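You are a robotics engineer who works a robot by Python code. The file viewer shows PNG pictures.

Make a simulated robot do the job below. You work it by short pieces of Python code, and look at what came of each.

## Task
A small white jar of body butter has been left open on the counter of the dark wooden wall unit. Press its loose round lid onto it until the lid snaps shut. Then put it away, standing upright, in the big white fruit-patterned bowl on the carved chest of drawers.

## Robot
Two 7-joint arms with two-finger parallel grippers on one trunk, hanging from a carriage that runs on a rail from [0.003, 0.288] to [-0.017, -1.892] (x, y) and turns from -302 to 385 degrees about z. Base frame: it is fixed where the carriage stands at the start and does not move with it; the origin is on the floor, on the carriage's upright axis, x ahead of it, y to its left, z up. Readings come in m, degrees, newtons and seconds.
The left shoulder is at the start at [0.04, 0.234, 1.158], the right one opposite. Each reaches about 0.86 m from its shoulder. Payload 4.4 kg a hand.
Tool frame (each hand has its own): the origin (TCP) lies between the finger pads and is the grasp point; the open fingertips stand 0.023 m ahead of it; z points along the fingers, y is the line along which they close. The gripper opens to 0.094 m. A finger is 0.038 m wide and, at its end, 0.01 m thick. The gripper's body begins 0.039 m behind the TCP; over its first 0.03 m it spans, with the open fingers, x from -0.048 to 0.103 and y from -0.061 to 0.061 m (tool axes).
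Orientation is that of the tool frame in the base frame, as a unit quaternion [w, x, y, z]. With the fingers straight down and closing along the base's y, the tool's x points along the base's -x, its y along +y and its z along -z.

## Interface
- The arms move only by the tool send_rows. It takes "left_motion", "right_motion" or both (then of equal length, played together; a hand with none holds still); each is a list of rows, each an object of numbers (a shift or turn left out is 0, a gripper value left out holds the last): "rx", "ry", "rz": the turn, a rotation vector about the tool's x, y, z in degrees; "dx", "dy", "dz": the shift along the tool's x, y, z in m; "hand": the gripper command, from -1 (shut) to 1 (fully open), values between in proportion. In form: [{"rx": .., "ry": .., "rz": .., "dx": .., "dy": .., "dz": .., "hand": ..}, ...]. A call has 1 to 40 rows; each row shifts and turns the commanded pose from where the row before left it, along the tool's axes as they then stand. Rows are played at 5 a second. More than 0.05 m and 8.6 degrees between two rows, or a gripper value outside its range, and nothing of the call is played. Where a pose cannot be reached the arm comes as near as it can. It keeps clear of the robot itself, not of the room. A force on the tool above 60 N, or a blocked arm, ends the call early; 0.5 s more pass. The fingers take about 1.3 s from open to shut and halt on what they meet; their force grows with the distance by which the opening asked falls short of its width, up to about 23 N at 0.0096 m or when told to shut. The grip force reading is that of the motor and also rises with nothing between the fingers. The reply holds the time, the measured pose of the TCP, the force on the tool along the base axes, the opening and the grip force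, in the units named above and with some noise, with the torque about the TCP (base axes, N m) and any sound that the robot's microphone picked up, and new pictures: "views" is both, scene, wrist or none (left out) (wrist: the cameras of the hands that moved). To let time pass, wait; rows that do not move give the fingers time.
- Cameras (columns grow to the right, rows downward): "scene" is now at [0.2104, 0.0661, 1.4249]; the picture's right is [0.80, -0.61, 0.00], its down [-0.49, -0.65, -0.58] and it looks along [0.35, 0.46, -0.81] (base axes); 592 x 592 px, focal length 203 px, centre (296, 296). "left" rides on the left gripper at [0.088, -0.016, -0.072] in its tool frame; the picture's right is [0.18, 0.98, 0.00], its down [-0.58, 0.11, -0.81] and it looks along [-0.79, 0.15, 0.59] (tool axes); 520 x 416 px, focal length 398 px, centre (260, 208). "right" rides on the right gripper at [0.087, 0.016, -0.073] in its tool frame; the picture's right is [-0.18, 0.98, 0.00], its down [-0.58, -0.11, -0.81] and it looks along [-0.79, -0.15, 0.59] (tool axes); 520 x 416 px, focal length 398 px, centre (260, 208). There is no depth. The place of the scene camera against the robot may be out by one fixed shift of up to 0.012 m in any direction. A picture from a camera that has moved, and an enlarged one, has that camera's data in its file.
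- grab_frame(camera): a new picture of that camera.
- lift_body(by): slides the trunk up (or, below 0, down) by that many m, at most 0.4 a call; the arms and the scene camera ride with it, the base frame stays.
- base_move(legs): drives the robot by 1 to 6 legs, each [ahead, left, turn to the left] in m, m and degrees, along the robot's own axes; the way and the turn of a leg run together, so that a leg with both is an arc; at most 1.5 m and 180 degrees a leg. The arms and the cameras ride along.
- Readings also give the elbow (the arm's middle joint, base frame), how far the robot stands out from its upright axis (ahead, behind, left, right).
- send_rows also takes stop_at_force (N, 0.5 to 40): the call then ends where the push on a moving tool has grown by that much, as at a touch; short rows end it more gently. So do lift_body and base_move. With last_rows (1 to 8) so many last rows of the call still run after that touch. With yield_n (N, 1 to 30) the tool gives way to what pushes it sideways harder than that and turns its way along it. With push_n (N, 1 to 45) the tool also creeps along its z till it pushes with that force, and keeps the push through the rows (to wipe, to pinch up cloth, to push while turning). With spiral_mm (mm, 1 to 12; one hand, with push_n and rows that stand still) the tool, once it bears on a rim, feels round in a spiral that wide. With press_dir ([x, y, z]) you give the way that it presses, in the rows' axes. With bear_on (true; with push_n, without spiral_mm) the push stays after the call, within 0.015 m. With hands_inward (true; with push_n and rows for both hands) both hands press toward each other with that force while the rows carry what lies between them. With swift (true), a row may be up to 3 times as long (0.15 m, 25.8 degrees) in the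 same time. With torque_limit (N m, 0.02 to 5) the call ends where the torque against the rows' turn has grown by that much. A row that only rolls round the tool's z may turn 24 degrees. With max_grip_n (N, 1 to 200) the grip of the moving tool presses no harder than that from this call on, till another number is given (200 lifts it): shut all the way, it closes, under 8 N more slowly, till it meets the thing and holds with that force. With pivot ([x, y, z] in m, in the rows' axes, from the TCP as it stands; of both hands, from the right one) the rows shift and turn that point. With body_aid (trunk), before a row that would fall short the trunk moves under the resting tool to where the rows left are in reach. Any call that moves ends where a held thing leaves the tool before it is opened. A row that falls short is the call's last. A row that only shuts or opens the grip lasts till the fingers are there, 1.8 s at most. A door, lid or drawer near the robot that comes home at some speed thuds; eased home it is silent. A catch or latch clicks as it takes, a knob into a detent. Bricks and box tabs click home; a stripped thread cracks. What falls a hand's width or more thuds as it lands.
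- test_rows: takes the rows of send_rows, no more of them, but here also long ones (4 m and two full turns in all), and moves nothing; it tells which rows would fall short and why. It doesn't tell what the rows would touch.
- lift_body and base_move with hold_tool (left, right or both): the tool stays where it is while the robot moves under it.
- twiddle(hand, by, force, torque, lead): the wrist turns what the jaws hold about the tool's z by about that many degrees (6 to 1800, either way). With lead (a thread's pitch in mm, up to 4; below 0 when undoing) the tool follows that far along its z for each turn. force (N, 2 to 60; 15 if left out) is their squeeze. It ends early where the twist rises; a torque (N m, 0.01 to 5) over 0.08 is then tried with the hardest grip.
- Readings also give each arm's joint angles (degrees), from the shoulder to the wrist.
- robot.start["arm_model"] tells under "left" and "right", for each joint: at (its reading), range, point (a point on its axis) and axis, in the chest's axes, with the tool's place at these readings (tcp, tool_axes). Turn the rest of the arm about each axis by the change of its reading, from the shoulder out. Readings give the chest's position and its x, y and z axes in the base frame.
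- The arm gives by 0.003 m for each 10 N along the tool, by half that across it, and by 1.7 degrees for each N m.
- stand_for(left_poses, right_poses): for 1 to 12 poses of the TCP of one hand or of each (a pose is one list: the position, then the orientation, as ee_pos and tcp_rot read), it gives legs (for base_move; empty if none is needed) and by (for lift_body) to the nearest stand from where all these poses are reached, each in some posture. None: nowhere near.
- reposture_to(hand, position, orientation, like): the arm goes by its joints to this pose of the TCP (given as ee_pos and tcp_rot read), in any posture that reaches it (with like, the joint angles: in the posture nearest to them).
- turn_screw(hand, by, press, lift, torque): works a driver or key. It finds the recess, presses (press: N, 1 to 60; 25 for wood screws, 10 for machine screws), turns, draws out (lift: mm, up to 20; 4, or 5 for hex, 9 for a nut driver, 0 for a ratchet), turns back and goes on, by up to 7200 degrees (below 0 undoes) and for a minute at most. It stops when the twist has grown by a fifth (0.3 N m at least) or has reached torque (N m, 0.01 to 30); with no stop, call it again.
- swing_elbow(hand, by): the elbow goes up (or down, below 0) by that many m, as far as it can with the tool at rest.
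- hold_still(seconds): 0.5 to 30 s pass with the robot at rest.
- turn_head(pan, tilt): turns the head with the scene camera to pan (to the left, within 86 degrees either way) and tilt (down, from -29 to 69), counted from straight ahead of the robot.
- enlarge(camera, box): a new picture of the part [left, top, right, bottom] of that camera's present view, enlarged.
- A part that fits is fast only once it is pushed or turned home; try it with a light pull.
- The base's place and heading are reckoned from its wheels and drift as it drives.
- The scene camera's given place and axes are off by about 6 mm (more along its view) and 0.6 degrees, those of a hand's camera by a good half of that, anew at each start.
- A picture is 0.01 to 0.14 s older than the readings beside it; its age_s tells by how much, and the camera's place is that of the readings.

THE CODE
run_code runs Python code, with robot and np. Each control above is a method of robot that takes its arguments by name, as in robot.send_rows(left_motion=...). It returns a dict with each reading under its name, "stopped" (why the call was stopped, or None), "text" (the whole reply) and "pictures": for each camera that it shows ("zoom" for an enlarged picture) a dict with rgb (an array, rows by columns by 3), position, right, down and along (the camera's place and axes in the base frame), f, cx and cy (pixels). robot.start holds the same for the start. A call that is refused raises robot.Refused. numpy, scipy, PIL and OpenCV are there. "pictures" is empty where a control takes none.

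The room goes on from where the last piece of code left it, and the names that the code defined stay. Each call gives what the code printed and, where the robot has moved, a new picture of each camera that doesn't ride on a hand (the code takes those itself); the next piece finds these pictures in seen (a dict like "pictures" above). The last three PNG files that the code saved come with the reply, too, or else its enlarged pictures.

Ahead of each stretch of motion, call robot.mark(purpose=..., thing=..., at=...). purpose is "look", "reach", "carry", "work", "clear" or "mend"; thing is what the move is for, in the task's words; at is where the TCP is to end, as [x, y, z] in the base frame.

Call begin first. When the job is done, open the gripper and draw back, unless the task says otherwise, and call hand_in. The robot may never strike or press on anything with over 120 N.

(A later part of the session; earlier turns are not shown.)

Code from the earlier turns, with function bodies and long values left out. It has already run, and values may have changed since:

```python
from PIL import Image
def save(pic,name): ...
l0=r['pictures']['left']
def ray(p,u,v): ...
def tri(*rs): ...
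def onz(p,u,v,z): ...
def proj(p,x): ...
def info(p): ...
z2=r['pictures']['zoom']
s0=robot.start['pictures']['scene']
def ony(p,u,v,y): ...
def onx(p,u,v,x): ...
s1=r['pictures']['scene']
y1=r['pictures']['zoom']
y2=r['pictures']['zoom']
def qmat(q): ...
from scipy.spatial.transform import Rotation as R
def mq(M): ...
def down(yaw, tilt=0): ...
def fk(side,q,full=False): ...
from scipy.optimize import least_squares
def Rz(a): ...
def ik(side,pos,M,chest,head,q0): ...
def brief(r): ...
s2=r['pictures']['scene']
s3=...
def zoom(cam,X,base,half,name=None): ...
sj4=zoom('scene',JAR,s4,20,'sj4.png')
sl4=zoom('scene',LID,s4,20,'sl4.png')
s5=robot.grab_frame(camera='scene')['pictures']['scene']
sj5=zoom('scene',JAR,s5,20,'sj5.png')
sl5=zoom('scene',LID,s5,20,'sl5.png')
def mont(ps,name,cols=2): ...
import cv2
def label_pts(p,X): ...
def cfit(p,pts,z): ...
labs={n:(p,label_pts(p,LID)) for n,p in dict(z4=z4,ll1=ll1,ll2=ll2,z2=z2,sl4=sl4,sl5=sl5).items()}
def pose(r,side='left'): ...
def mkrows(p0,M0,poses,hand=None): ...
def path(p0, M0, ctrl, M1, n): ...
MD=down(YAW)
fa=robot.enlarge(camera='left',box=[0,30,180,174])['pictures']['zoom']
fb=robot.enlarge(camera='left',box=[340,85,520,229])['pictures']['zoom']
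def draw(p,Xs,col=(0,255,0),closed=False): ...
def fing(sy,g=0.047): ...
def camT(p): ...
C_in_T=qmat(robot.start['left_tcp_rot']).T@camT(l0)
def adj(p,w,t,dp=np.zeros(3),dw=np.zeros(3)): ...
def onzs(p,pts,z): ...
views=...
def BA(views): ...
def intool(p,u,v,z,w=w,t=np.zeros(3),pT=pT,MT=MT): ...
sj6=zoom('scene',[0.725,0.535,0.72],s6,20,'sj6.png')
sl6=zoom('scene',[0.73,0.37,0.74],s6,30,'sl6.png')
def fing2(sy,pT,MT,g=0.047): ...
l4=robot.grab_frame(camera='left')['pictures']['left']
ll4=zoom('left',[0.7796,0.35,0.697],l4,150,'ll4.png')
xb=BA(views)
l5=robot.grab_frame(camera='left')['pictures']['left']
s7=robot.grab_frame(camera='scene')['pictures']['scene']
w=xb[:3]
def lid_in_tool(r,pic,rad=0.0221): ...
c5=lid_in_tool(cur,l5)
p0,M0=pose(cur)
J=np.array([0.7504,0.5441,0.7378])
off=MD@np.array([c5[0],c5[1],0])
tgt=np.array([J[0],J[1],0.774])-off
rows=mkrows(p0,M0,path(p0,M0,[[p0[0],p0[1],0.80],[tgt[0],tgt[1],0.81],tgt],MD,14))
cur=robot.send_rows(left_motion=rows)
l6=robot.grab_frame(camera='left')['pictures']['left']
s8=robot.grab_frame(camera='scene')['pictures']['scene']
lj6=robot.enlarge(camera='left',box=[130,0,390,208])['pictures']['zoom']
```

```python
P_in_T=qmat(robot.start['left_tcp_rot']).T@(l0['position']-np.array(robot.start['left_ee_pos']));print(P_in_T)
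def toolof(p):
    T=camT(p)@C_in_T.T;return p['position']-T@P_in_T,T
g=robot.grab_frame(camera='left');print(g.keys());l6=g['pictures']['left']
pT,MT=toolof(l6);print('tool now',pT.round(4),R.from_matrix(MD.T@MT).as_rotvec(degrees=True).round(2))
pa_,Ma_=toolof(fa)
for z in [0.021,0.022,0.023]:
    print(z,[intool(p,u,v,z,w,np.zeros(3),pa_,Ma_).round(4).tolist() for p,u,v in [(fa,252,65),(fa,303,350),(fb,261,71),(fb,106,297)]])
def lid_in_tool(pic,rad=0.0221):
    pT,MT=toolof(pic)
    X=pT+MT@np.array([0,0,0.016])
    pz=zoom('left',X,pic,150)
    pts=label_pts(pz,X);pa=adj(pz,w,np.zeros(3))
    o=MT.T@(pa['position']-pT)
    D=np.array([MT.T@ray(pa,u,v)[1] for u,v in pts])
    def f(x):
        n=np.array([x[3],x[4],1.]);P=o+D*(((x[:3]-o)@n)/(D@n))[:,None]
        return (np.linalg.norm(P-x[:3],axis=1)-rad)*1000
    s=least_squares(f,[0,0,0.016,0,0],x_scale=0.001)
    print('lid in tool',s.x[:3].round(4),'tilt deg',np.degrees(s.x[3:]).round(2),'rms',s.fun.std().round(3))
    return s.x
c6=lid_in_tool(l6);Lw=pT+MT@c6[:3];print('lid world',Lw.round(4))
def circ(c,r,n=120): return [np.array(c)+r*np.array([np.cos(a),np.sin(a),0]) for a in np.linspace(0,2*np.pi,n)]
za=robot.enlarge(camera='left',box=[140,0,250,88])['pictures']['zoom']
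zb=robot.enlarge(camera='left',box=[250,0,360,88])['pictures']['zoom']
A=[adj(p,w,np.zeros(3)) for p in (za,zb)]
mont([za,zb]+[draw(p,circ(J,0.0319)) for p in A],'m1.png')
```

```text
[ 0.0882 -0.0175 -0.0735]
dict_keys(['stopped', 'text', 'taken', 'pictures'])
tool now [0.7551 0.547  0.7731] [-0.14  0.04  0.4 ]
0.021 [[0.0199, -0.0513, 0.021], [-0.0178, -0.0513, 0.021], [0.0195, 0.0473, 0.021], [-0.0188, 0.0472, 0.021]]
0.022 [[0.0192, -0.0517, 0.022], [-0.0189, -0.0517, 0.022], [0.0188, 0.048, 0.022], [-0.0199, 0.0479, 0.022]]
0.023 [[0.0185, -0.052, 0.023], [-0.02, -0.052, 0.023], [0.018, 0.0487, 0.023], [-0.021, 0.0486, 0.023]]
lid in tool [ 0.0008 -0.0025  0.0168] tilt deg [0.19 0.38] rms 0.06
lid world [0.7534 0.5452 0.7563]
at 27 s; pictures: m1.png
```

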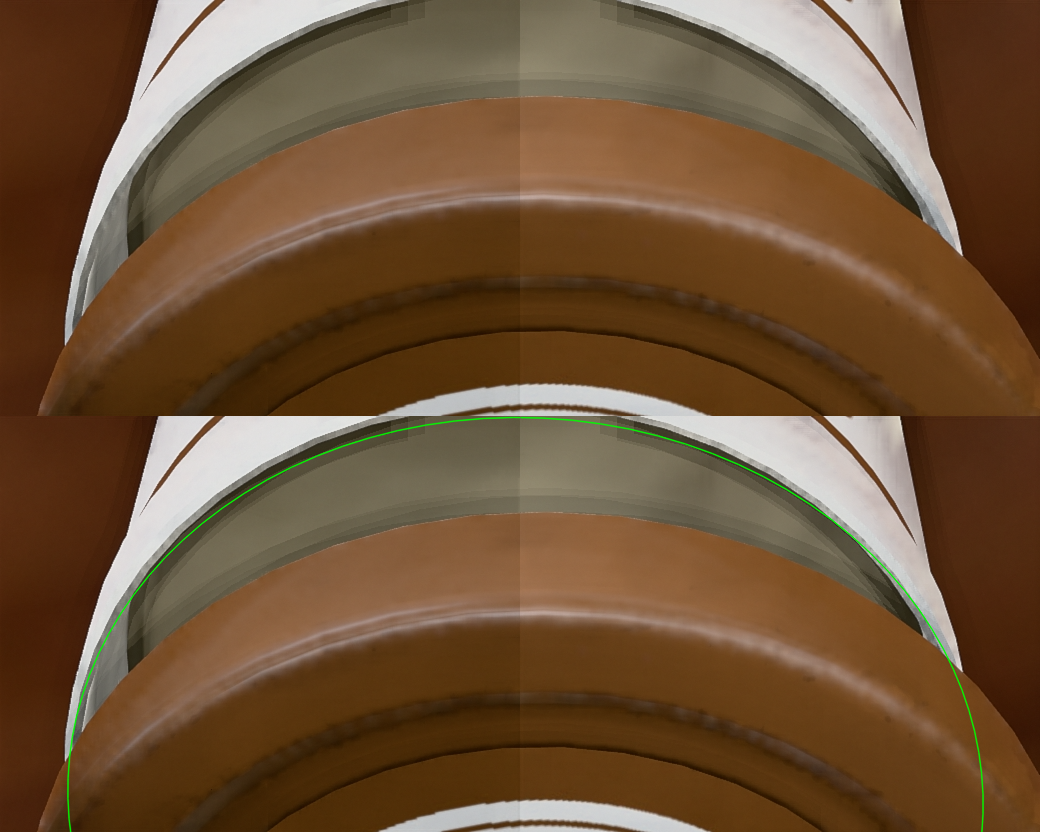

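```python
def rim_edges(p,c,r):
    a=p['rgb'].astype(float).mean(2);out=[]
    from scipy.ndimage import map_coordinates
    for ang in np.linspace(0,2*np.pi,180,endpoint=False):
        e=np.array([np.cos(ang),np.sin(ang),0]);rs=np.linspace(r+0.002,r-0.002,81)
        U=np.array([proj(p,c+e*x) for x in rs])
        if U.min()<2 or U[:,0].max()>518 or U[:,1].max()>414: continue
        I=map_coordinates(a,[U[:,1]-0.5,U[:,0]-0.5],order=1)
        if I[:5].mean()<195: continue
        k=np.argmax(I<I[:5].mean()-25)
        if k>0: out.append(U[k])
    return np.array(out)
E=[rim_edges(p,J,0.0319) for p in A];print([len(e) for e in E])
for z in [0.736,0.7378,0.7395]:
    P=np.vstack([onzs(p,e,z) for p,e in zip(A,E)])[:,:2]
    s=least_squares(lambda x:np.linalg.norm(P-x[:2],axis=1)-x[2],[0.75,0.544,0.032],loss='soft_l1',f_scale=0.0002);print(z,s.x.round(4),s.fun.std())
    s=least_squares(lambda x:np.linalg.norm(P-x[:2],axis=1)-0.0319,[0.75,0.544],loss='soft_l1',f_scale=0.0002);print('   fixed r',s.x.round(4),s.fun.std())
# lid's lower edge in the same pictures
eb=[[(130,256),(200,203),(300,143),(400,109),(500,97)],[(60,98),(160,112),(260,146),(350,190),(440,253)]]
for dz in [0.007,0.008,0.009,0.010]:
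    P=np.vstack([onzs(p,e,Lw[2]-dz) for p,e in zip(A,eb)])[:,:2]
    s=least_squares(lambda x:np.linalg.norm(P-x[:2],axis=1)-x[2],[0.75,0.544,0.035]);print('lid edge',dz,s.x.round(4),s.fun.std())
# scene camera, shifted so that it agrees with the lid where it lay
def shifted(p,d):
    q=dict(p);q['position']=p['position']+d;return q
L0=xb[6:9];o,d=ray(sl5,*labs['sl5'][1].mean(0));c,_=cfit(*labs['sl5'],L0[2]);print(c)
k=xb[9]/c[2];c3=np.array([c[0],c[1],L0[2]]);c3=o+(c3-o)*k;dS=L0-c3;print('scene shift',dS)
sj8=zoom('scene',[0.73,0.535,0.745],s8,20)
q=shifted(sj8,dS)
q=draw(q,circ(Lw,0.0221));q=draw(q,circ(J,0.0319),(255,0,0));q=draw(q,circ(Lw-[0,0,0.009],0.0352),(0,255,255));save(q,'m2.png')
```

```text
[14, 11]
0.736 [0.7498 0.5438 0.0315] 2.453149026139689e-05
   fixed r [0.7503 0.5437] 4.379336277329176e-05
0.7378 [0.7485 0.5442 0.031 ] 2.4132210433858478e-05
   fixed r [0.7496 0.544 ] 8.272098516270458e-05
0.7395 [0.7472 0.5446 0.0305] 2.3755115161376958e-05
   fixed r [0.7489 0.5442] 0.00012032780862887988
lid edge 0.007 [0.7529 0.5451 0.0347] 0.00014867085401615038
lid edge 0.008 [0.7537 0.5449 0.035 ] 0.00015019808553741348
lid edge 0.009 [0.7546 0.5446 0.0354] 0.00015172531707876086
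lid edge 0.01 [0.7555 0.5444 0.0358] 0.0001532525486798287
[0.7606 0.3528 0.0215]
scene shift [ 0.00437442 -0.00754053  0.01636864]
at 27 s; pictures: m2.png
```

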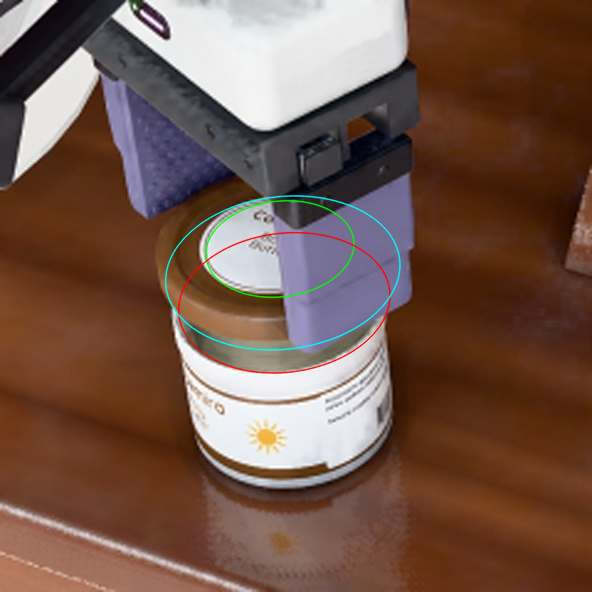

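```python
def rel(MT,ds,hand=None):
    rows=[]
    for d in ds:
        e=MT.T@np.array(d,float);row=dict(dx=float(e[0]),dy=float(e[1]),dz=float(e[2]))
        if hand is not None: row['hand']=hand
        rows.append(row)
    return rows
J=np.array([0.7500,0.5440,0.7372])
d=np.array([J[0]-Lw[0],J[1]-Lw[1],-0.0075])
cur=robot.send_rows(left_motion=rel(MT,[d*0.6,d*0.4,d*0]));brief(cur)
l7=robot.grab_frame(camera='left')['pictures']['left']; save(l7,'l.png')
pT,MT=toolof(l7);Lw=pT+MT@c6[:3];print('lid',Lw.round(4),R.from_matrix(MD.T@MT).as_rotvec(degrees=True).round(2))
s9=robot.grab_frame(camera='scene')['pictures']['scene']
sj9=zoom('scene',[0.73,0.535,0.745],s9,20,'sj9.png')
```

```text
stopped None
time 27.4
left_ee_pos [0.7493, 0.5451, 0.7689]
left_tcp_rot [0.0, 0.215, 0.977, 0.001]
left_ft_force [0.1, 0.0, 0.4]
left_moment [0.0, 0.0, 0.0]
left_finger_gap 0.0711
left_gripper_force 22.7
left_joint angles [22.5, 110.0, -77.5, 79.9, 128.3, -45.8, -12.0]
left_elbow [0.5031, 0.5747, 1.1426]
robot x, y, heading [0.0002, 0.249, -56.3]
chest position [0.0024, 0.2496, 1.0486]
stands out [0.57, 0.094, 0.843, 0.334]
lid [0.748  0.5436 0.7508] [-0.1   0.01  0.52]
at 27 s; pictures: scene, l.png, sj9.png
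```

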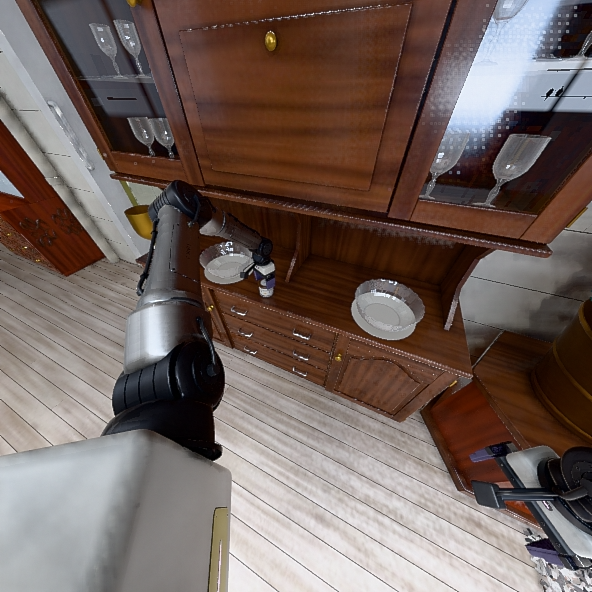

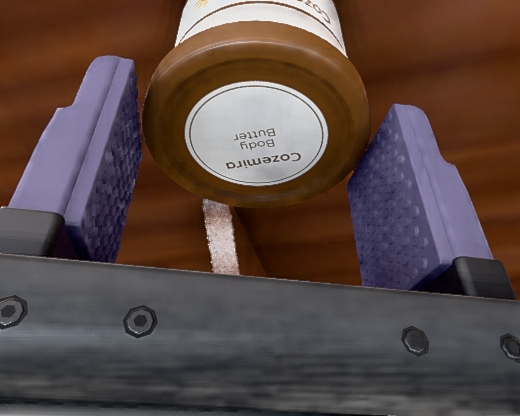

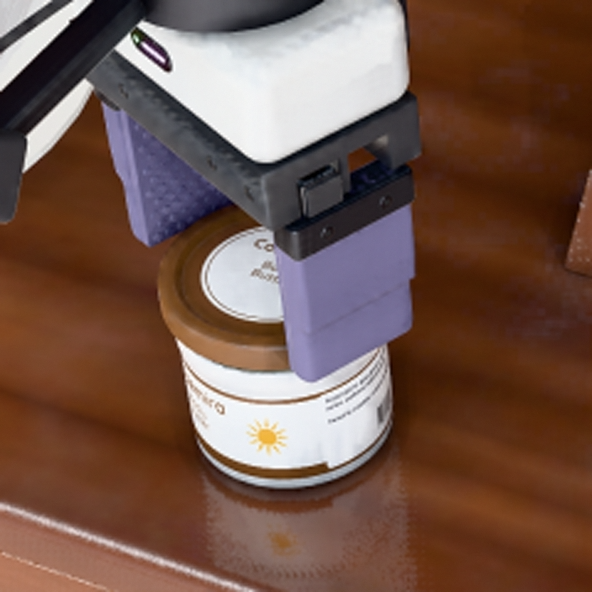

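```python
robot.mark(purpose='work',thing='loose round lid',at=[0.751,0.5455,0.756])
cur=robot.send_rows(left_motion=rel(MT,[[0.0012,0.0003,-0.002],[0,0,-0.002],[0,0,-0.002],[0,0,-0.002],[0,0,-0.002],[0,0,-0.002],[0,0,-0.002]]),stop_at_force=5);print(cur['text'])
l8=robot.grab_frame(camera='left')['pictures']['left']; save(l8,'l.png')
c8=lid_in_tool(l8)
pT,MT=toolof(l8);Lw=pT+MT@c8[:3];print('lid',Lw.round(4),R.from_matrix(MD.T@MT).as_rotvec(degrees=True).round(2))
s9=robot.grab_frame(camera='scene')['pictures']['scene']
sj10=zoom('scene',[0.73,0.535,0.745],s9,20,'sj9.png')
```

```text
time: 29.5
left_ee_pos: [0.7506, 0.5439, 0.7569]
left_tcp_rot: [-0.001, 0.215, 0.977, 0.001]
left_ft_force: [-0.3, -0.8, 0.9]
left_moment: [0.0, 0.02, 0.01]
left_finger_gap: 0.0708
left_gripper_force: 22.9
left_joint angles: [22.6, 108.6, -78.1, 78.7, 128.3, -45.3, -12.3]
left_elbow: [0.5095, 0.5726, 1.1356]
right_ee_pos: [0.3247, -0.1627, 0.8878]
right_tcp_rot: [0.001, 0.471, 0.882, 0.0]
right_ft_force: [-0.4, -0.2, 0.2]
right_moment: [0.04, 0.0, 0.02]
right_finger_gap: 0.0937
right_gripper_force: 0.1
right_joint angles: [93.7, 10.2, -94.7, 86.7, -86.2, 86.1, -103.8]
right_elbow: [0.0057, -0.245, 1.0692]
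left joints allow a turn about the tool's z of: [160.0, -200.0]
trunk travel left (down, up): [-0.266, 0.504]
robot x, y, heading: [0.0002, 0.249, -56.3]
stands out: [0.57, 0.094, 0.845, 0.334]
chest position: [0.0025, 0.2497, 1.0486]
chest axes: [[0.5554, -0.8316, 0.0], [0.8316, 0.5554, 0.0001], [-0.0001, 0.0, 1.0]]
head pan, tilt: [80.1, 45.1]
stopped in row 7 (left hand): the force on the tool changed by as much as was asked; the commanded pose now lies on the row's line, as far along as the tool got
lid in tool [ 0.0009 -0.0025  0.0167] tilt deg [0.1  0.42] rms 0.056
lid [0.7495 0.5442 0.7398] [-0.08  0.05  0.41]
at 29 s; pictures: scene, l.png, sj9.png
```

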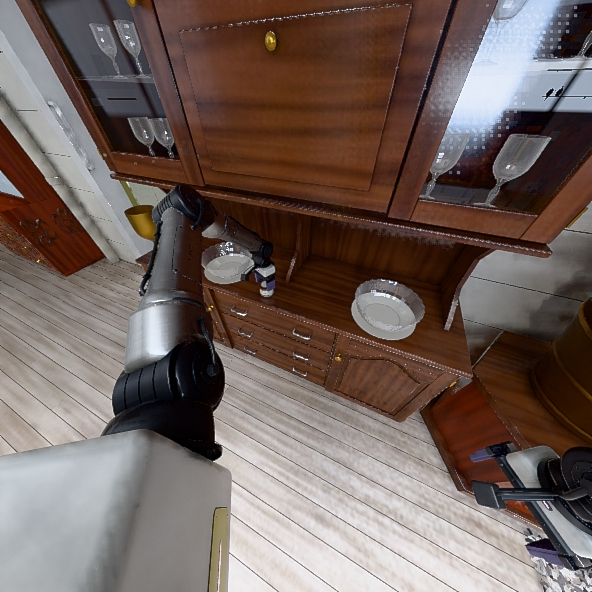

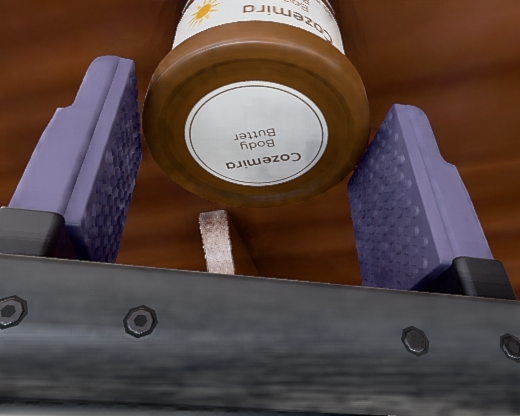

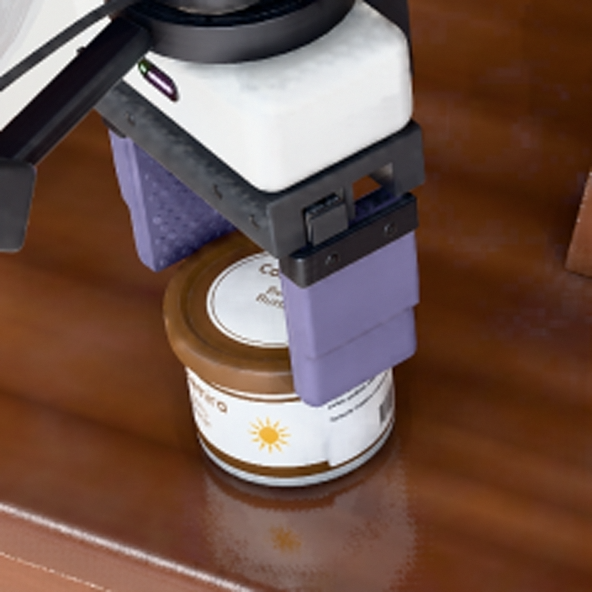

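```python
robot.mark(purpose='work',thing='loose round lid',at=[0.7506,0.544,0.754])
cur=robot.send_rows(left_motion=[dict(dz=0)]*7,push_n=28);print(cur['text'])
l9=robot.grab_frame(camera='left')['pictures']['left']; save(l9,'l.png')
c9=lid_in_tool(l9)
pT,MT=toolof(l9);Lw=pT+MT@c9[:3];print('lid',Lw.round(4),R.from_matrix(MD.T@MT).as_rotvec(degrees=True).round(2))
s9=robot.grab_frame(camera='scene')['pictures']['scene']
sj11=zoom('scene',[0.73,0.535,0.745],s9,20,'sj9.png')
```

```text
time: 31.0
left_ee_pos: [0.7534, 0.5451, 0.7567]
left_tcp_rot: [0.0, 0.215, 0.977, -0.003]
left_ft_force: [-7.4, -2.3, 28.0]
left_mean force: [-6.39, -2.06, 23.14]
left_moment: [-0.31, 0.22, -0.04]
left_finger_gap: 0.0708
left_gripper_force: 23.1
left_joint angles: [23.1, 108.3, -78.6, 78.3, 129.0, -45.4, -13.1]
left_elbow: [0.5065, 0.5719, 1.133]
right_ee_pos: [0.325, -0.163, 0.8886]
right_tcp_rot: [0.001, 0.471, 0.882, 0.0]
right_ft_force: [0.5, -1.9, 0.0]
right_mean force: [0.04, 0.0, -0.04]
right_moment: [0.01, 0.0, -0.03]
right_finger_gap: 0.0937
right_gripper_force: 0.0
right_joint angles: [93.7, 10.2, -94.8, 86.7, -86.2, 86.0, -103.8]
right_elbow: [0.0057, -0.245, 1.0692]
left joints allow a turn about the tool's z of: [160.0, -200.0]
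trunk travel left (down, up): [-0.266, 0.504]
robot x, y, heading: [0.0002, 0.249, -56.3]
stands out: [0.57, 0.094, 0.848, 0.333]
chest position: [0.0032, 0.2509, 1.0483]
chest axes: [[0.5554, -0.8316, 0.0002], [0.8316, 0.5554, 0.0012], [-0.0011, -0.0005, 1.0]]
head pan, tilt: [80.1, 45.1]
heard: snap
lid in tool [ 0.0008 -0.0025  0.0168] tilt deg [0.25 0.51] rms 0.061
lid [0.751  0.5451 0.7397] [ 0.37 -0.11  0.42]
at 31 s; pictures: scene, l.png, sj9.png
```

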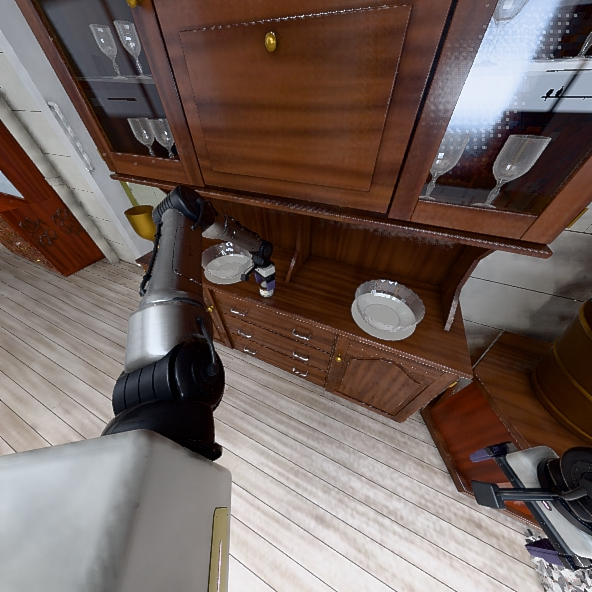

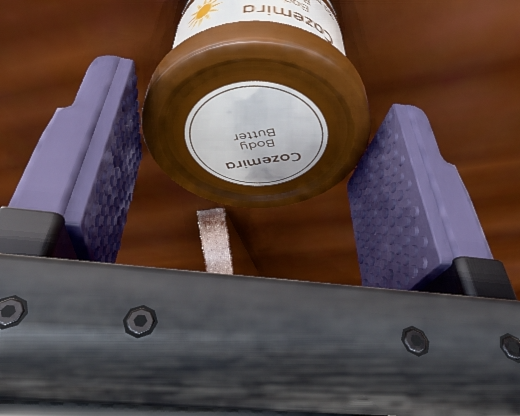

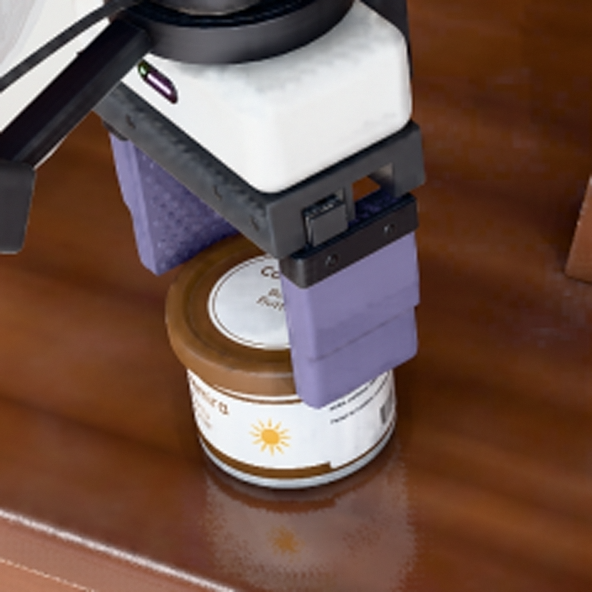

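```python
rb=[(147,209),(165,190),(215,174),(280,167),(340,169),(390,180),(408,196),(385,217),(340,232),(280,240),(215,239),(170,229)]
for z in [0.86,0.88,0.90,0.92]: print(z,cfit(y1,rb,z))
pl=[(265,322),(310,320),(355,309),(385,294),(395,278),(390,268)]
for z in [0.76,0.77,0.78]: print('plate',z,cfit(y1,pl,z))
im=Image.fromarray(s2['rgb'].astype('uint8')).crop((100,220,220,340)).resize((720,720),Image.BICUBIC);im.save('m1.png')
for x in [0.86,0.89,0.92]:
  for z in [0.85,1.0]:
    P=[[x,-1.85,z]+mq(down(-24))]
    print(x,z,robot.stand_for(left_poses=P)['text'].replace('\n',' '))
```

```text
0.86 (array([ 0.9669, -1.9984,  0.2134]), 0.00347)
0.88 (array([ 0.9409, -1.9359,  0.2063]), 0.00336)
0.9 (array([ 0.9148, -1.8734,  0.1993]), 0.00324)
0.92 (array([ 0.8888, -1.8109,  0.1922]), 0.00312)
plate 0.76 (array([ 0.9132, -1.8809,  0.1715]), 0.00103)
plate 0.77 (array([ 0.9027, -1.8557,  0.169 ]), 0.00102)
plate 0.78 (array([ 0.8923, -1.8306,  0.1666]), 0.001)
0.86 0.85 legs: None by: None
0.86 1.0 legs: None by: None
0.89 0.85 legs: None by: None
0.89 1.0 legs: None by: None
0.92 0.85 legs: None by: None
0.92 1.0 legs: None by: None
at 31 s; pictures: scene, m1.png
```

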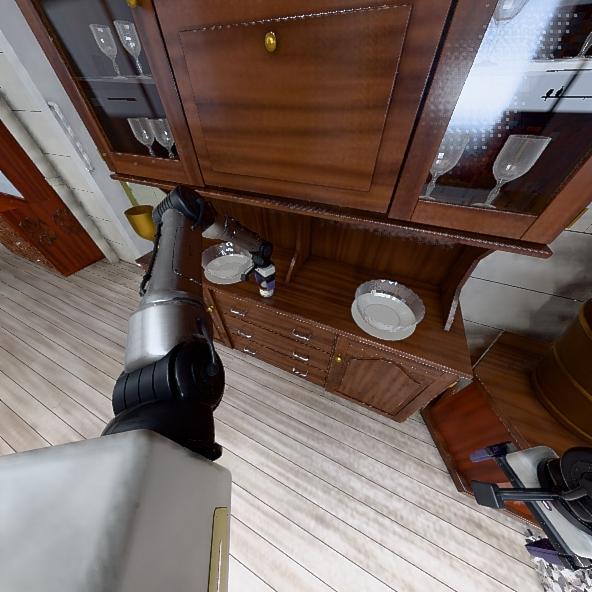

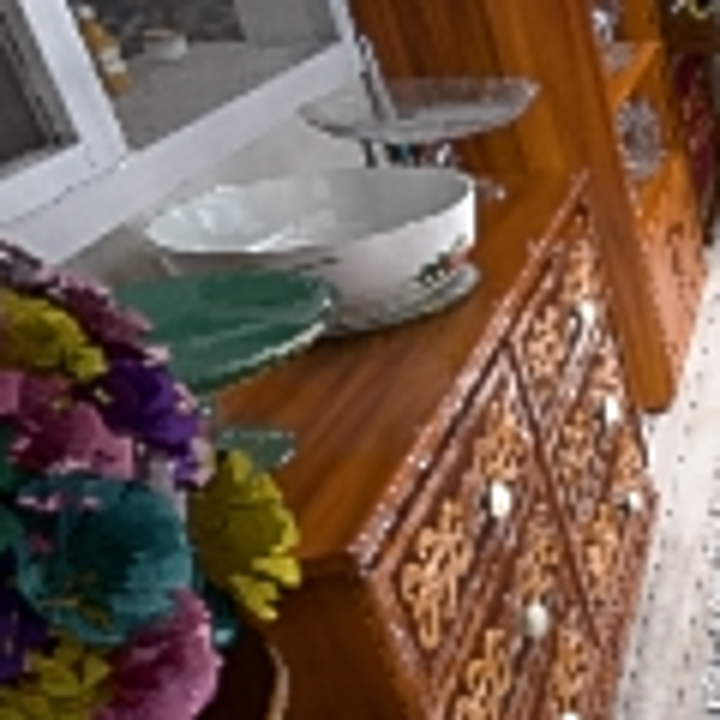

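```python
def S2(u,v): return ray(s2,100+u/6,220+v/6)
print('near corner',tri(ray(y1,243,542),S2(358,555)))
print('far corner',tri(ray(y1,507,186),S2(587,173)))
print('fruit',tri(ray(y1,381,266),S2(455,272)))
print('knob',tri(ray(y1,368,502),S2(498,497)))
print('yellow flower',tri(ray(y1,160,530),S2(262,530)))
rb2=[(100+u/6,220+v/6) for u,v in [(147,232),(180,205),(250,180),(350,167),(440,170),(474,182),(465,205),(400,227),(300,250),(220,254),(165,248)]]
for z in [0.86,0.88,0.90,0.92]: print(z,cfit(y1,rb,z),cfit(s2,rb2,z))
for tilt in [0,15,30]:
  for yaw in [-24,0]:
    out=[]
    for x in [0.84,0.86,0.88,0.90,0.92,0.94,0.96,0.98]:
        P=[[x,0.1,0.86]+mq(down(yaw,tilt))]
        a=robot.stand_for(left_poses=P);out.append((x,a['legs'] is not None))
        if a['legs'] is not None: last=(x,a['legs'],a['by'])
    print(tilt,yaw,last)
for head in [-70,-80,-90]:
  for x in [0.86,0.88,0.90]:
    q,e,pts=ik('left',[x,-1.85,0.86],down(-24),np.array([-0.0165,-1.87,1.05]),head,np.array(cur['left_joint angles']));print(head,x,q.round(0),round(e,2),pts[3].round(3))
```

```text
near corner (array([ 0.70266936, -1.15705397,  0.73513837]), [0.00036468056580036336, 0.00036468056580079704])
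far corner (array([ 0.70417518, -2.63158306,  0.71454688]), [0.0036065004552363125, 0.0036065004552362])
fruit (array([ 0.89609345, -2.29963454,  0.63915316]), [0.004987128663498596, 0.0049871286634988205])
knob (array([ 0.63613204, -1.39259617,  0.65504454]), [0.00033598474344179353, 0.0003359847434416958])
yellow flower (array([ 0.62294078, -0.8597724 ,  0.94440209]), [0.0025637365713315763, 0.002563736571331751])
0.86 (array([ 0.9669, -1.9984,  0.2134]), 0.00347) (array([ 0.9699, -2.0228,  0.2163]), 0.00696)
0.88 (array([ 0.9409, -1.9359,  0.2063]), 0.00336) (array([ 0.942 , -1.9533,  0.2091]), 0.00673)
0.9 (array([ 0.9148, -1.8734,  0.1993]), 0.00324) (array([ 0.914 , -1.8839,  0.202 ]), 0.0065)
0.92 (array([ 0.8888, -1.8109,  0.1922]), 0.00312) (array([ 0.8861, -1.8144,  0.1948]), 0.00627)
0 -24 (0.9, [[0.109, -0.0746, 0.0], [0.0, 0.0, -15.0]], 0.0)
0 0 (0.9, [[0.109, -0.0746, 0.0], [0.0, 0.0, -15.0]], 0.0)
15 -24 (0.94, [[0.1135, -0.0776, 0.0], [0.0, 0.0, -15.0]], 0.0)
15 0 (0.94, [[0.0972, -0.0665, 0.0], [0.0, 0.0, -15.0]], 0.0)
30 -24 (0.96, [[0.0623, -0.0427, 0.0], [0.0, 0.0, -15.0]], 0.0)
30 0 (0.98, [[0.109, -0.0746, 0.0], [0.0, 0.0, -15.0]], 0.0)
-70 0.86 [ 28.  97. -46.  58. 105. -78.   8.] 0.0 [ 0.572 -1.707  1.081]
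-70 0.88 [ 45.  91. -53.  49.  95. -85.   4.] 0.0 [ 0.579 -1.725  1.049]
-70 0.9 [ 63.  85. -63.  37.  89. -88.  -2.] 0.0 [ 0.586 -1.758  1.034]
-80 0.86 [ 23. 111. -76.  59. 138. -63.  -5.] 0.0 [ 0.57  -1.771  1.151]
-80 0.88 [ 23. 107. -73.  51. 136. -67.  -7.] 0.0 [ 0.578 -1.782  1.128]
-80 0.9 [ 23. 102. -68.  40. 133. -73. -10.] 0.0 [ 0.587 -1.796  1.099]
-90 0.86 [  40.  117. -103.   57.  147.  -61.  -13.] 0.0 [ 0.565 -1.811  1.157]
-90 0.88 [  43.  113. -105.   48.  148.  -65.  -16.] 0.0 [ 0.574 -1.823  1.133]
-90 0.9 [  47.  108. -108.   36.  149.  -71.  -19.] 0.0 [ 0.583 -1.839  1.102]
at 31 s; pictures: scene
```

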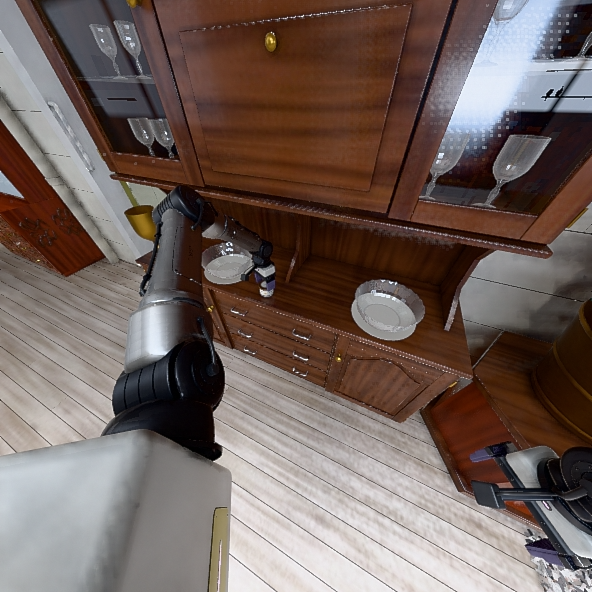

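```python
lsd=cv2.createLineSegmentDetector()
def segs(p,minl=35):
    g=cv2.cvtColor(p['rgb'].astype('uint8'),cv2.COLOR_RGB2GRAY)
    S=lsd.detect(g)[0].reshape(-1,4)+0.5
    L=np.hypot(S[:,0]-S[:,2],S[:,1]-S[:,3]);S=S[L>minl];L=L[L>minl]
    a=np.c_[(S[:,0]-p['cx'])/p['f'],(S[:,1]-p['cy'])/p['f'],np.ones(len(S))];b=np.c_[(S[:,2]-p['cx'])/p['f'],(S[:,3]-p['cy'])/p['f'],np.ones(len(S))]
    n=np.cross(a,b);return n/np.linalg.norm(n,axis=1)[:,None],L
SV=[s0,s1,s2,s3,s5];SG=[segs(p) for p in SV]
def linres(ws,yaw):
    out=[]
    for p,(n,L) in zip(SV,SG):
        C=camT(p)@R.from_rotvec(ws).as_matrix();e=(n@C.T)@Rz(np.degrees(yaw))
        k=np.abs(e).argmin(1);out.append(e[np.arange(len(e)),k]/0.004*np.minimum(L/60,1.5))
    return np.concatenate(out)
s=least_squares(lambda x:linres(x[:3],x[3]),np.zeros(4),loss='cauchy',f_scale=1.0,x_scale=0.01);print('lines: w',np.degrees(s.x).round(2),(np.abs(s.fun)<1.5).sum(),len(s.fun))
ws=s.x[:3];ryaw=s.x[3]
def adjs(p,x):
    C=camT(p)@R.from_rotvec(ws).as_matrix();q=dict(p);q['right'],q['down'],q['along']=C.T
    q['position']=p['position']+Rz(p.get('head',0))@x[:3]+C@x[3:6];return q
for p in [sl4,sl5,sj4,sj5,sl6,sj6]: p['head']=-56.25
s2['head']=-24.2
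L0=xb[6:9];S0=xb[14:17]
obs=[(z2,L0,labs['z2'][1].mean(0)),(sl4,L0,labs['sl4'][1].mean(0)),(sl5,L0,labs['sl5'][1].mean(0)),(z2,S0,(125,185)),(sj4,S0,(273,371)),(sj5,S0,(266,379.5))]
def f(x): return np.concatenate([(proj(adjs(p,x),X)-np.array(u))/p['f']*0.9/0.0015 for p,X,u in obs]+[x[:3]/0.006,x[3:]/np.array([0.004,0.004,0.007])])
s=least_squares(f,np.zeros(6),x_scale=0.001);xs=s.x;print(xs.round(4),s.fun.round(1))
Y1=adjs(y1,xs);Y2=adjs(y2,xs);SS2=adjs(s2,xs)
def S2(u,v): return ray(SS2,100+u/6,220+v/6)
f0=onz(Y1,503,512,0);print('foot',f0,onx(Y1,507,185,f0[0]),onx(Y1,243,542,f0[0]))
print('near corner',tri(ray(Y1,243,542),S2(358,555)))
print('far corner',tri(ray(Y1,507,186),S2(587,173)))
for z in [0.86,0.88,0.90,0.92]: print(z,cfit(Y1,rb,z),cfit(SS2,rb2,z))
for z in [0.74,0.75,0.76,0.77]: print('plate',z,cfit(Y1,pl,z))
```

```text
lines: w [ 0.61  0.39  0.16 -0.61] 362 754
[ 0.0018 -0.0021  0.0037  0.0008 -0.0018 -0.0024] [ 0.1  0.  -0.1 -0.  -0.1  0.2  0.3 -0.2 -0.1 -0.1  0.   0.   0.3 -0.4
  0.6  0.2 -0.4 -0.3]
foot [ 0.67788171 -2.51755904  0.        ] [ 0.67788171 -2.61510504  0.76064506] [ 0.67788171 -1.13077711  0.7796036 ]
near corner (array([ 0.69535833, -1.17301317,  0.75070209]), [0.0029212892113569112, 0.002921289211357065])
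far corner (array([ 0.72988417, -2.86880594,  0.68550544]), [0.0017157055719859756, 0.0017157055719860164])
0.86 (array([ 0.99  , -2.099 ,  0.2271]), 0.00233) (array([ 0.9868, -2.1228,  0.2271]), 0.00807)
0.88 (array([ 0.9635, -2.0339,  0.2197]), 0.00225) (array([ 0.9586, -2.0509,  0.2197]), 0.0078)
0.9 (array([ 0.9371, -1.9688,  0.2122]), 0.00218) (array([ 0.9304, -1.9789,  0.2123]), 0.00753)
0.92 (array([ 0.9106, -1.9037,  0.2048]), 0.0021) (array([ 0.9022, -1.907 ,  0.2048]), 0.00727)
plate 0.74 (array([ 0.9537, -2.0137,  0.1873]), 0.00141)
plate 0.75 (array([ 0.9432, -1.9877,  0.1847]), 0.00139)
plate 0.76 (array([ 0.9326, -1.9616,  0.1822]), 0.00137)
plate 0.77 (array([ 0.922 , -1.9356,  0.1796]), 0.00135)
at 31 s; pictures: none, as the robot has not moved
```

```python
robot.mark(purpose='carry',thing='small white jar of body butter',at=[0.752,0.545,0.77])
cur=robot.send_rows(left_motion=[dict(dz=-0.003),dict(dz=-0.005),dict(dz=-0.005),dict(dz=0),dict(dz=0)]);brief(cur);print(cur.get('left_mean force'))
l10=robot.grab_frame(camera='left')['pictures']['left']; save(l10,'l.png')
c10=lid_in_tool(l10)
s9=robot.grab_frame(camera='scene')['pictures']['scene']
sj12=zoom('scene',[0.73,0.535,0.745],s9,20,'sj9.png')
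q=np.array(cur['left_joint angles']);ch=np.array(cur['chest position'])
for pos,yaw in [([0.72,0.53,0.81],-24),([0.62,0.45,0.84],-24),([0.53,0.32,0.90],-24),([0.48,0.22,0.95],-24),([0.45,0.14,0.98],-24)]:
    q,e,pts=ik('left',pos,down(yaw),ch,-56.25,q);print(pos,q.round(0),round(e,2),pts[3].round(3),'chest',(Rz(56.25)@(pts[3]-ch)).round(3),(Rz(56.25)@(np.array(pos)-ch)).round(3))
```

```text
stopped None
time 32.3
left_ee_pos [0.7509, 0.544, 0.757]
left_tcp_rot [-0.001, 0.215, 0.977, 0.001]
left_ft_force [-0.2, -0.6, -0.3]
left_moment [-0.06, 0.05, -0.03]
left_finger_gap 0.0708
left_gripper_force 23.2
left_joint angles [22.8, 108.6, -78.1, 78.7, 128.2, -45.5, -12.3]
left_elbow [0.5049, 0.5721, 1.1363]
robot x, y, heading [0.0002, 0.249, -56.3]
chest position [0.0023, 0.2493, 1.048]
stands out [0.57, 0.094, 0.845, 0.334]
[0.08, -0.06, -0.5]
lid in tool [ 0.0007 -0.0025  0.0169] tilt deg [0.08 0.44] rms 0.065
[0.72, 0.53, 0.81] [ 22. 118. -76.  90. 127. -45.  -7.] 0.0 [0.48  0.578 1.189] chest [-0.008  0.58   0.141] [ 0.165  0.753 -0.238]
[0.62, 0.45, 0.84] [ 13. 130. -68. 118. 120. -33.  14.] 0.0 [0.452 0.546 1.266] chest [0.003 0.539 0.218] [ 0.176  0.625 -0.208]
[0.53, 0.32, 0.9] [ -1. 146. -44. 138. 122. -27.  37.] 0.0 [0.427 0.45  1.344] chest [0.069 0.464 0.296] [ 0.234  0.478 -0.148]
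[0.48, 0.22, 0.95] [ -2. 147. -19. 141. 126. -39.  56.] 0.0 [0.419 0.43  1.355] chest [0.081 0.447 0.307] [ 0.29   0.381 -0.098]
[0.45, 0.14, 0.98] [-10. 147.   3. 136. 131. -46.  68.] 0.0 [0.434 0.389 1.353] chest [0.124 0.437 0.305] [ 0.34   0.312 -0.068]
at 32 s; pictures: scene, l.png, sj9.png
```

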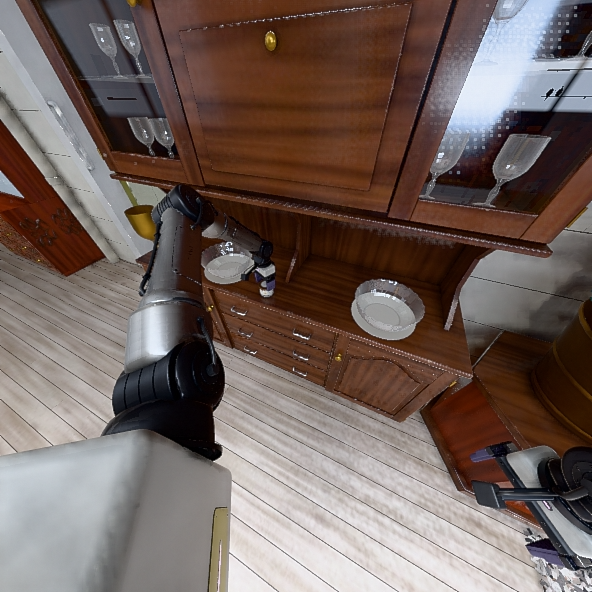

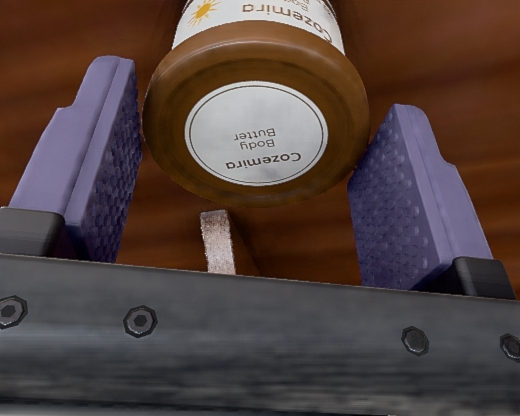

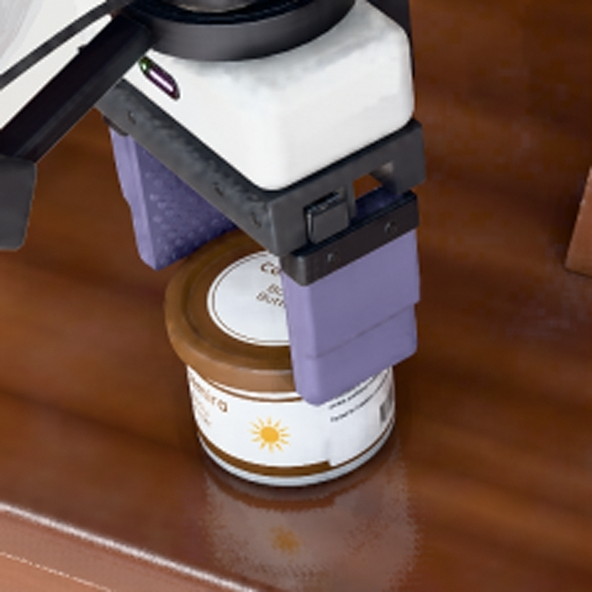

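```python
cur=robot.send_rows(left_motion=[dict(dz=-0.005),dict(dz=-0.008),dict(dz=-0.005),dict(dz=0),dict(dz=0)]);brief(cur);print(cur.get('left_mean force'))
l10=robot.grab_frame(camera='left')['pictures']['left']; save(l10,'l.png')
c10=lid_in_tool(l10)
s9=robot.grab_frame(camera='scene')['pictures']['scene']
sj12=zoom('scene',[0.73,0.535,0.745],s9,20,'sj9.png')
p0,M0=pose(cur)
for end,yaw in [([0.50,0.04,0.95],-40),([0.52,0.10,0.90],-40),([0.50,0.04,0.88],-40)]:
    PP=path(p0,M0,[[0.74,0.54,0.86],[0.60,0.42,0.84],end],down(yaw),18)
    q=np.array(cur['left_joint angles'])
    for i,(pos,M) in enumerate(PP):
        q,e,pts=ik('left',pos,M,ch,-56.25,q)
        if i%3==2: print(pos.round(3),q.round(0),round(e,2),pts[3].round(3),'chest',(Rz(56.25)@(pts[3]-ch)).round(3),(Rz(56.25)@(np.array(pos)-ch)).round(3))
    t=robot.test_rows(left_motion=mkrows(p0,M0,PP));print(t)
# flower ball: right-hand outline from two viewpoints
print('flowers',tri(ray(Y1,160,530),S2(262,530)))
for p,uv in [(Y2,(370,190)),(Y2,(340,245)),(Y2,(350,150)),(Y2,(200,32)),(Y2,(28,195))]: print(uv,[ony(p,*uv,y).round(2) for y in (-0.55,-0.7,-0.85)])
print(tri(ray(Y2,240,268),ray(SS2,84,360)))
```

```text
stopped None
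time 33.3
left_ee_pos [0.7499, 0.5442, 0.7753]
left_tcp_rot [0.0, 0.215, 0.977, 0.002]
left_ft_force [-0.2, -0.2, -1.2]
left_moment [0.01, -0.02, -0.02]
left_finger_gap 0.0708
left_gripper_force 23.0
left_joint angles [23.1, 110.7, -77.2, 80.1, 128.0, -46.9, -11.8]
left_elbow [0.5011, 0.5741, 1.1496]
robot x, y, heading [0.0002, 0.249, -56.3]
chest position [0.0022, 0.2493, 1.048]
stands out [0.57, 0.094, 0.844, 0.334]
[-0.18, -0.01, -1.73]
lid in tool [ 0.0007 -0.0025  0.0168] tilt deg [0.11 0.39] rms 0.058
[0.721 0.517 0.823] [ 22. 119. -73.  92. 126. -47.  -7.] 0.0 [0.477 0.577 1.195] chest [-0.008  0.577  0.147] [ 0.176  0.746 -0.225]
[0.659 0.433 0.853] [ 15. 127. -63. 111. 119. -42.   9.] 0.0 [0.462 0.554 1.246] chest [0.002 0.551 0.198] [ 0.212  0.648 -0.195]
[0.598 0.32  0.879] [  4. 131. -43. 125. 114. -41.  30.] 0.0 [0.471 0.505 1.278] chest [0.048 0.531 0.23 ] [ 0.272  0.535 -0.169]
[0.55  0.201 0.907] [-12. 136. -16. 129. 117. -42.  46.] 0.0 [0.487 0.423 1.3  ] chest [0.125 0.5   0.252] [ 0.344  0.428 -0.141]
[0.517 0.1   0.933] [-24. 144.   4. 124. 127. -44.  50.] 0.0 [0.484 0.341 1.314] chest [0.192 0.452 0.266] [ 0.41   0.345 -0.115]
[0.5  0.04 0.95] [-30. 147.  15. 117. 129. -49.  52.] 0.0 [0.486 0.301 1.308] chest [0.226 0.431 0.26 ] [ 0.451  0.298 -0.098]
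{'stopped': None, 'text': 'every row is in reach', 'every row is in reach': '', 'pictures': {}}
[0.725 0.522 0.819] [ 22. 118. -74.  90. 126. -47.  -8.] 0.0 [0.479 0.577 1.19 ] chest [-0.008  0.579  0.142] [ 0.175  0.753 -0.229]
[0.668 0.45  0.845] [ 16. 125. -66. 108. 120. -42.   6.] 0.0 [0.464 0.56  1.238] chest [-0.002  0.556  0.19 ] [ 0.203  0.665 -0.203]
[0.61  0.351 0.861] [  6. 129. -49. 123. 112. -40.  26.] 0.0 [0.472 0.519 1.266] chest [0.036 0.54  0.218] [ 0.253  0.562 -0.187]
[0.565 0.245 0.876] [ -8. 131. -25. 129. 110. -41.  44.] 0.0 [0.496 0.456 1.278] chest [0.103 0.525 0.23 ] [ 0.316  0.465 -0.172]
[0.535 0.155 0.89 ] [-22. 137.  -5. 127. 115. -41.  52.] 0.0 [0.506 0.378 1.289] chest [0.173 0.491 0.241] [ 0.375  0.39  -0.158]
[0.52 0.1  0.9 ] [-29. 142.   5. 123. 120. -42.  53.] 0.0 [0.505 0.332 1.292] chest [0.211 0.463 0.244] [ 0.412  0.348 -0.148]
{'stopped': None, 'text': 'every row is in reach', 'every row is in reach': '', 'pictures': {}}
[0.721 0.518 0.822] [ 22. 119. -73.  92. 126. -47.  -7.] 0.0 [0.478 0.577 1.194] chest [-0.008  0.577  0.146] [ 0.176  0.747 -0.226]
[0.659 0.434 0.844] [ 15. 126. -63. 111. 119. -41.  10.] 0.0 [0.466 0.554 1.241] chest [0.004 0.555 0.193] [ 0.212  0.649 -0.204]
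[0.599 0.321 0.855] [  2. 128. -43. 125. 109. -39.  34.] 0.0 [0.484 0.504 1.263] chest [0.056 0.542 0.215] [ 0.272  0.536 -0.193]
[0.55  0.202 0.865] [-18. 132. -14. 129. 108. -40.  52.] 0.0 [0.513 0.416 1.272] chest [0.145 0.517 0.224] [ 0.343  0.429 -0.183]
[0.517 0.101 0.874] [-33. 141.   6. 124. 115. -39.  58.] 0.0 [0.515 0.32  1.279] chest [0.226 0.465 0.231] [ 0.409  0.346 -0.174]
[0.5  0.04 0.88] [-39. 147.  15. 118. 120. -41.  59.] 0.0 [0.508 0.269 1.276] chest [0.265 0.432 0.228] [ 0.451  0.298 -0.168]
{'stopped': None, 'text': 'every row is in reach', 'every row is in reach': '', 'pictures': {}}
flowers (array([ 0.61274056, -0.86273499,  0.96325406]), [0.0045775397241264604, 0.004577539724126383])
(370, 190) [array([ 0.42, -0.55,  1.17]), array([ 0.5 , -0.7 ,  1.07]), array([ 0.58, -0.85,  0.97])]
(340, 245) [array([ 0.49, -0.55,  1.06]), array([ 0.59, -0.7 ,  0.92]), array([ 0.69, -0.85,  0.78])]
(350, 150) [array([ 0.44, -0.55,  1.23]), array([ 0.53, -0.7 ,  1.15]), array([ 0.62, -0.85,  1.07])]
(200, 32) [array([ 0.61, -0.55,  1.38]), array([ 0.76, -0.7 ,  1.35]), array([ 0.9 , -0.85,  1.32])]
(28, 195) [array([ 1.07, -0.55,  1.09]), array([ 1.37, -0.7 ,  0.96]), array([ 1.66, -0.85,  0.83])]
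(array([ 0.68184666, -0.55150621,  0.972969  ]), [0.010937495351379898, 0.010937495351379757])
at 33 s; pictures: scene, l.png, sj9.png
```

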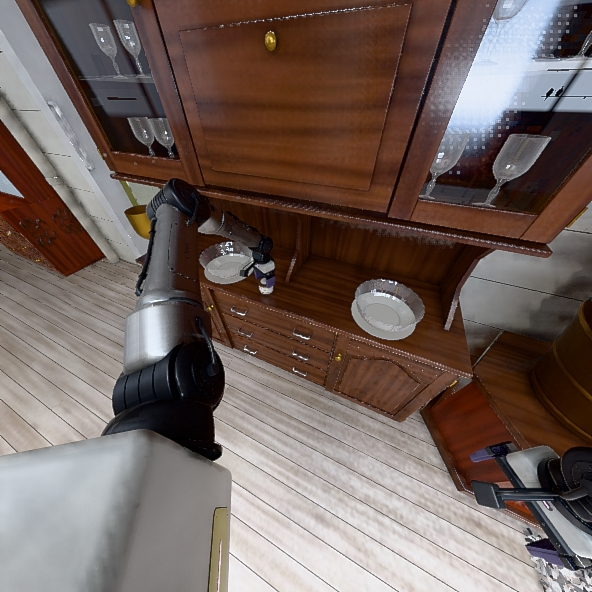

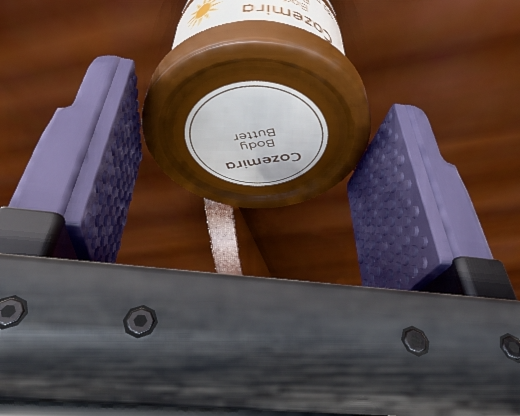

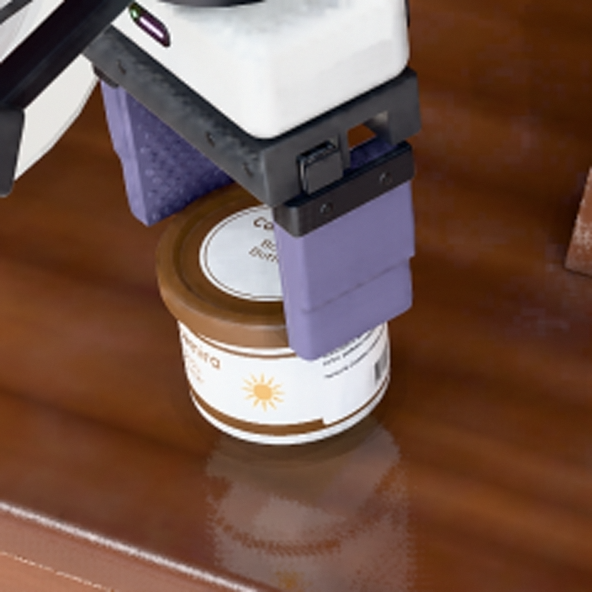

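```python
p0,M0=pose(cur)
end=[0.52,0.11,0.95]
PP=path(p0,M0,[[0.73,0.535,0.82],[0.58,0.42,0.85],end],MD,20)
rows=mkrows(p0,M0,PP);print(robot.test_rows(left_motion=rows)['text'])
robot.mark(purpose='carry',thing='small white jar of body butter',at=end)
cur=robot.send_rows(left_motion=rows);brief(cur)
l11=robot.grab_frame(camera='left')['pictures']['left']; save(l11,'l.png')
c11=lid_in_tool(l11)
if cur['stopped'] is None:
    robot.mark(purpose='carry',thing='small white jar of body butter',at=[0.37,-0.14,0.95])
    cur=robot.base_move(legs=[[0,0,-32]]);print(cur['text'])
```

```text
every row is in reach
stopped None
time 37.7
left_ee_pos [0.522, 0.1098, 0.9496]
left_tcp_rot [0.001, 0.21, 0.978, 0.001]
left_ft_force [-0.4, -0.3, -2.2]
left_moment [0.03, -0.01, -0.02]
left_finger_gap 0.0708
left_gripper_force 23.0
left_joint angles [-21.9, 134.2, 10.1, 123.8, 118.7, -55.3, 69.6]
left_elbow [0.5131, 0.388, 1.2844]
robot x, y, heading [0.0002, 0.249, -56.3]
chest position [0.0035, 0.2494, 1.0488]
stands out [0.57, 0.094, 0.582, 0.334]
lid in tool [-0.0008 -0.0019  0.0186] tilt deg [-1.21  0.94] rms 0.441
time: 39.9
left_ee_pos: [0.3687, -0.1437, 0.9494]
left_tcp_rot: [0.002, 0.471, 0.882, -0.003]
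left_ft_force: [-0.3, 0.3, -2.7]
left_moment: [-0.02, -0.02, 0.0]
left_finger_gap: 0.0711
left_gripper_force: 23.0
left_joint angles: [-21.8, 134.2, 10.0, 123.8, 118.7, -55.3, 69.5]
left_elbow: [0.5046, 0.0997, 1.2848]
right_ee_pos: [0.0564, -0.2708, 0.8881]
right_tcp_rot: [0.0, 0.696, 0.718, 0.001]
right_ft_force: [0.5, -0.1, 0.0]
right_moment: [0.02, 0.03, -0.02]
right_finger_gap: 0.0937
right_gripper_force: 0.1
right_joint angles: [93.6, 10.2, -94.8, 86.7, -86.2, 86.0, -103.8]
right_elbow: [-0.258, -0.1728, 1.071]
trunk travel left (down, up): [-0.266, 0.504]
robot x, y, heading: [0.0003, 0.2532, -88.1]
stands out: [0.569, 0.094, 0.583, 0.334]
chest position: [0.0039, 0.2495, 1.0488]
chest axes: [[0.0304, -0.9995, -0.0002], [0.9995, 0.0304, 0.0002], [-0.0001, -0.0002, 1.0]]
head pan, tilt: [80.1, 45.1]
at 40 s; pictures: scene, l.png
```

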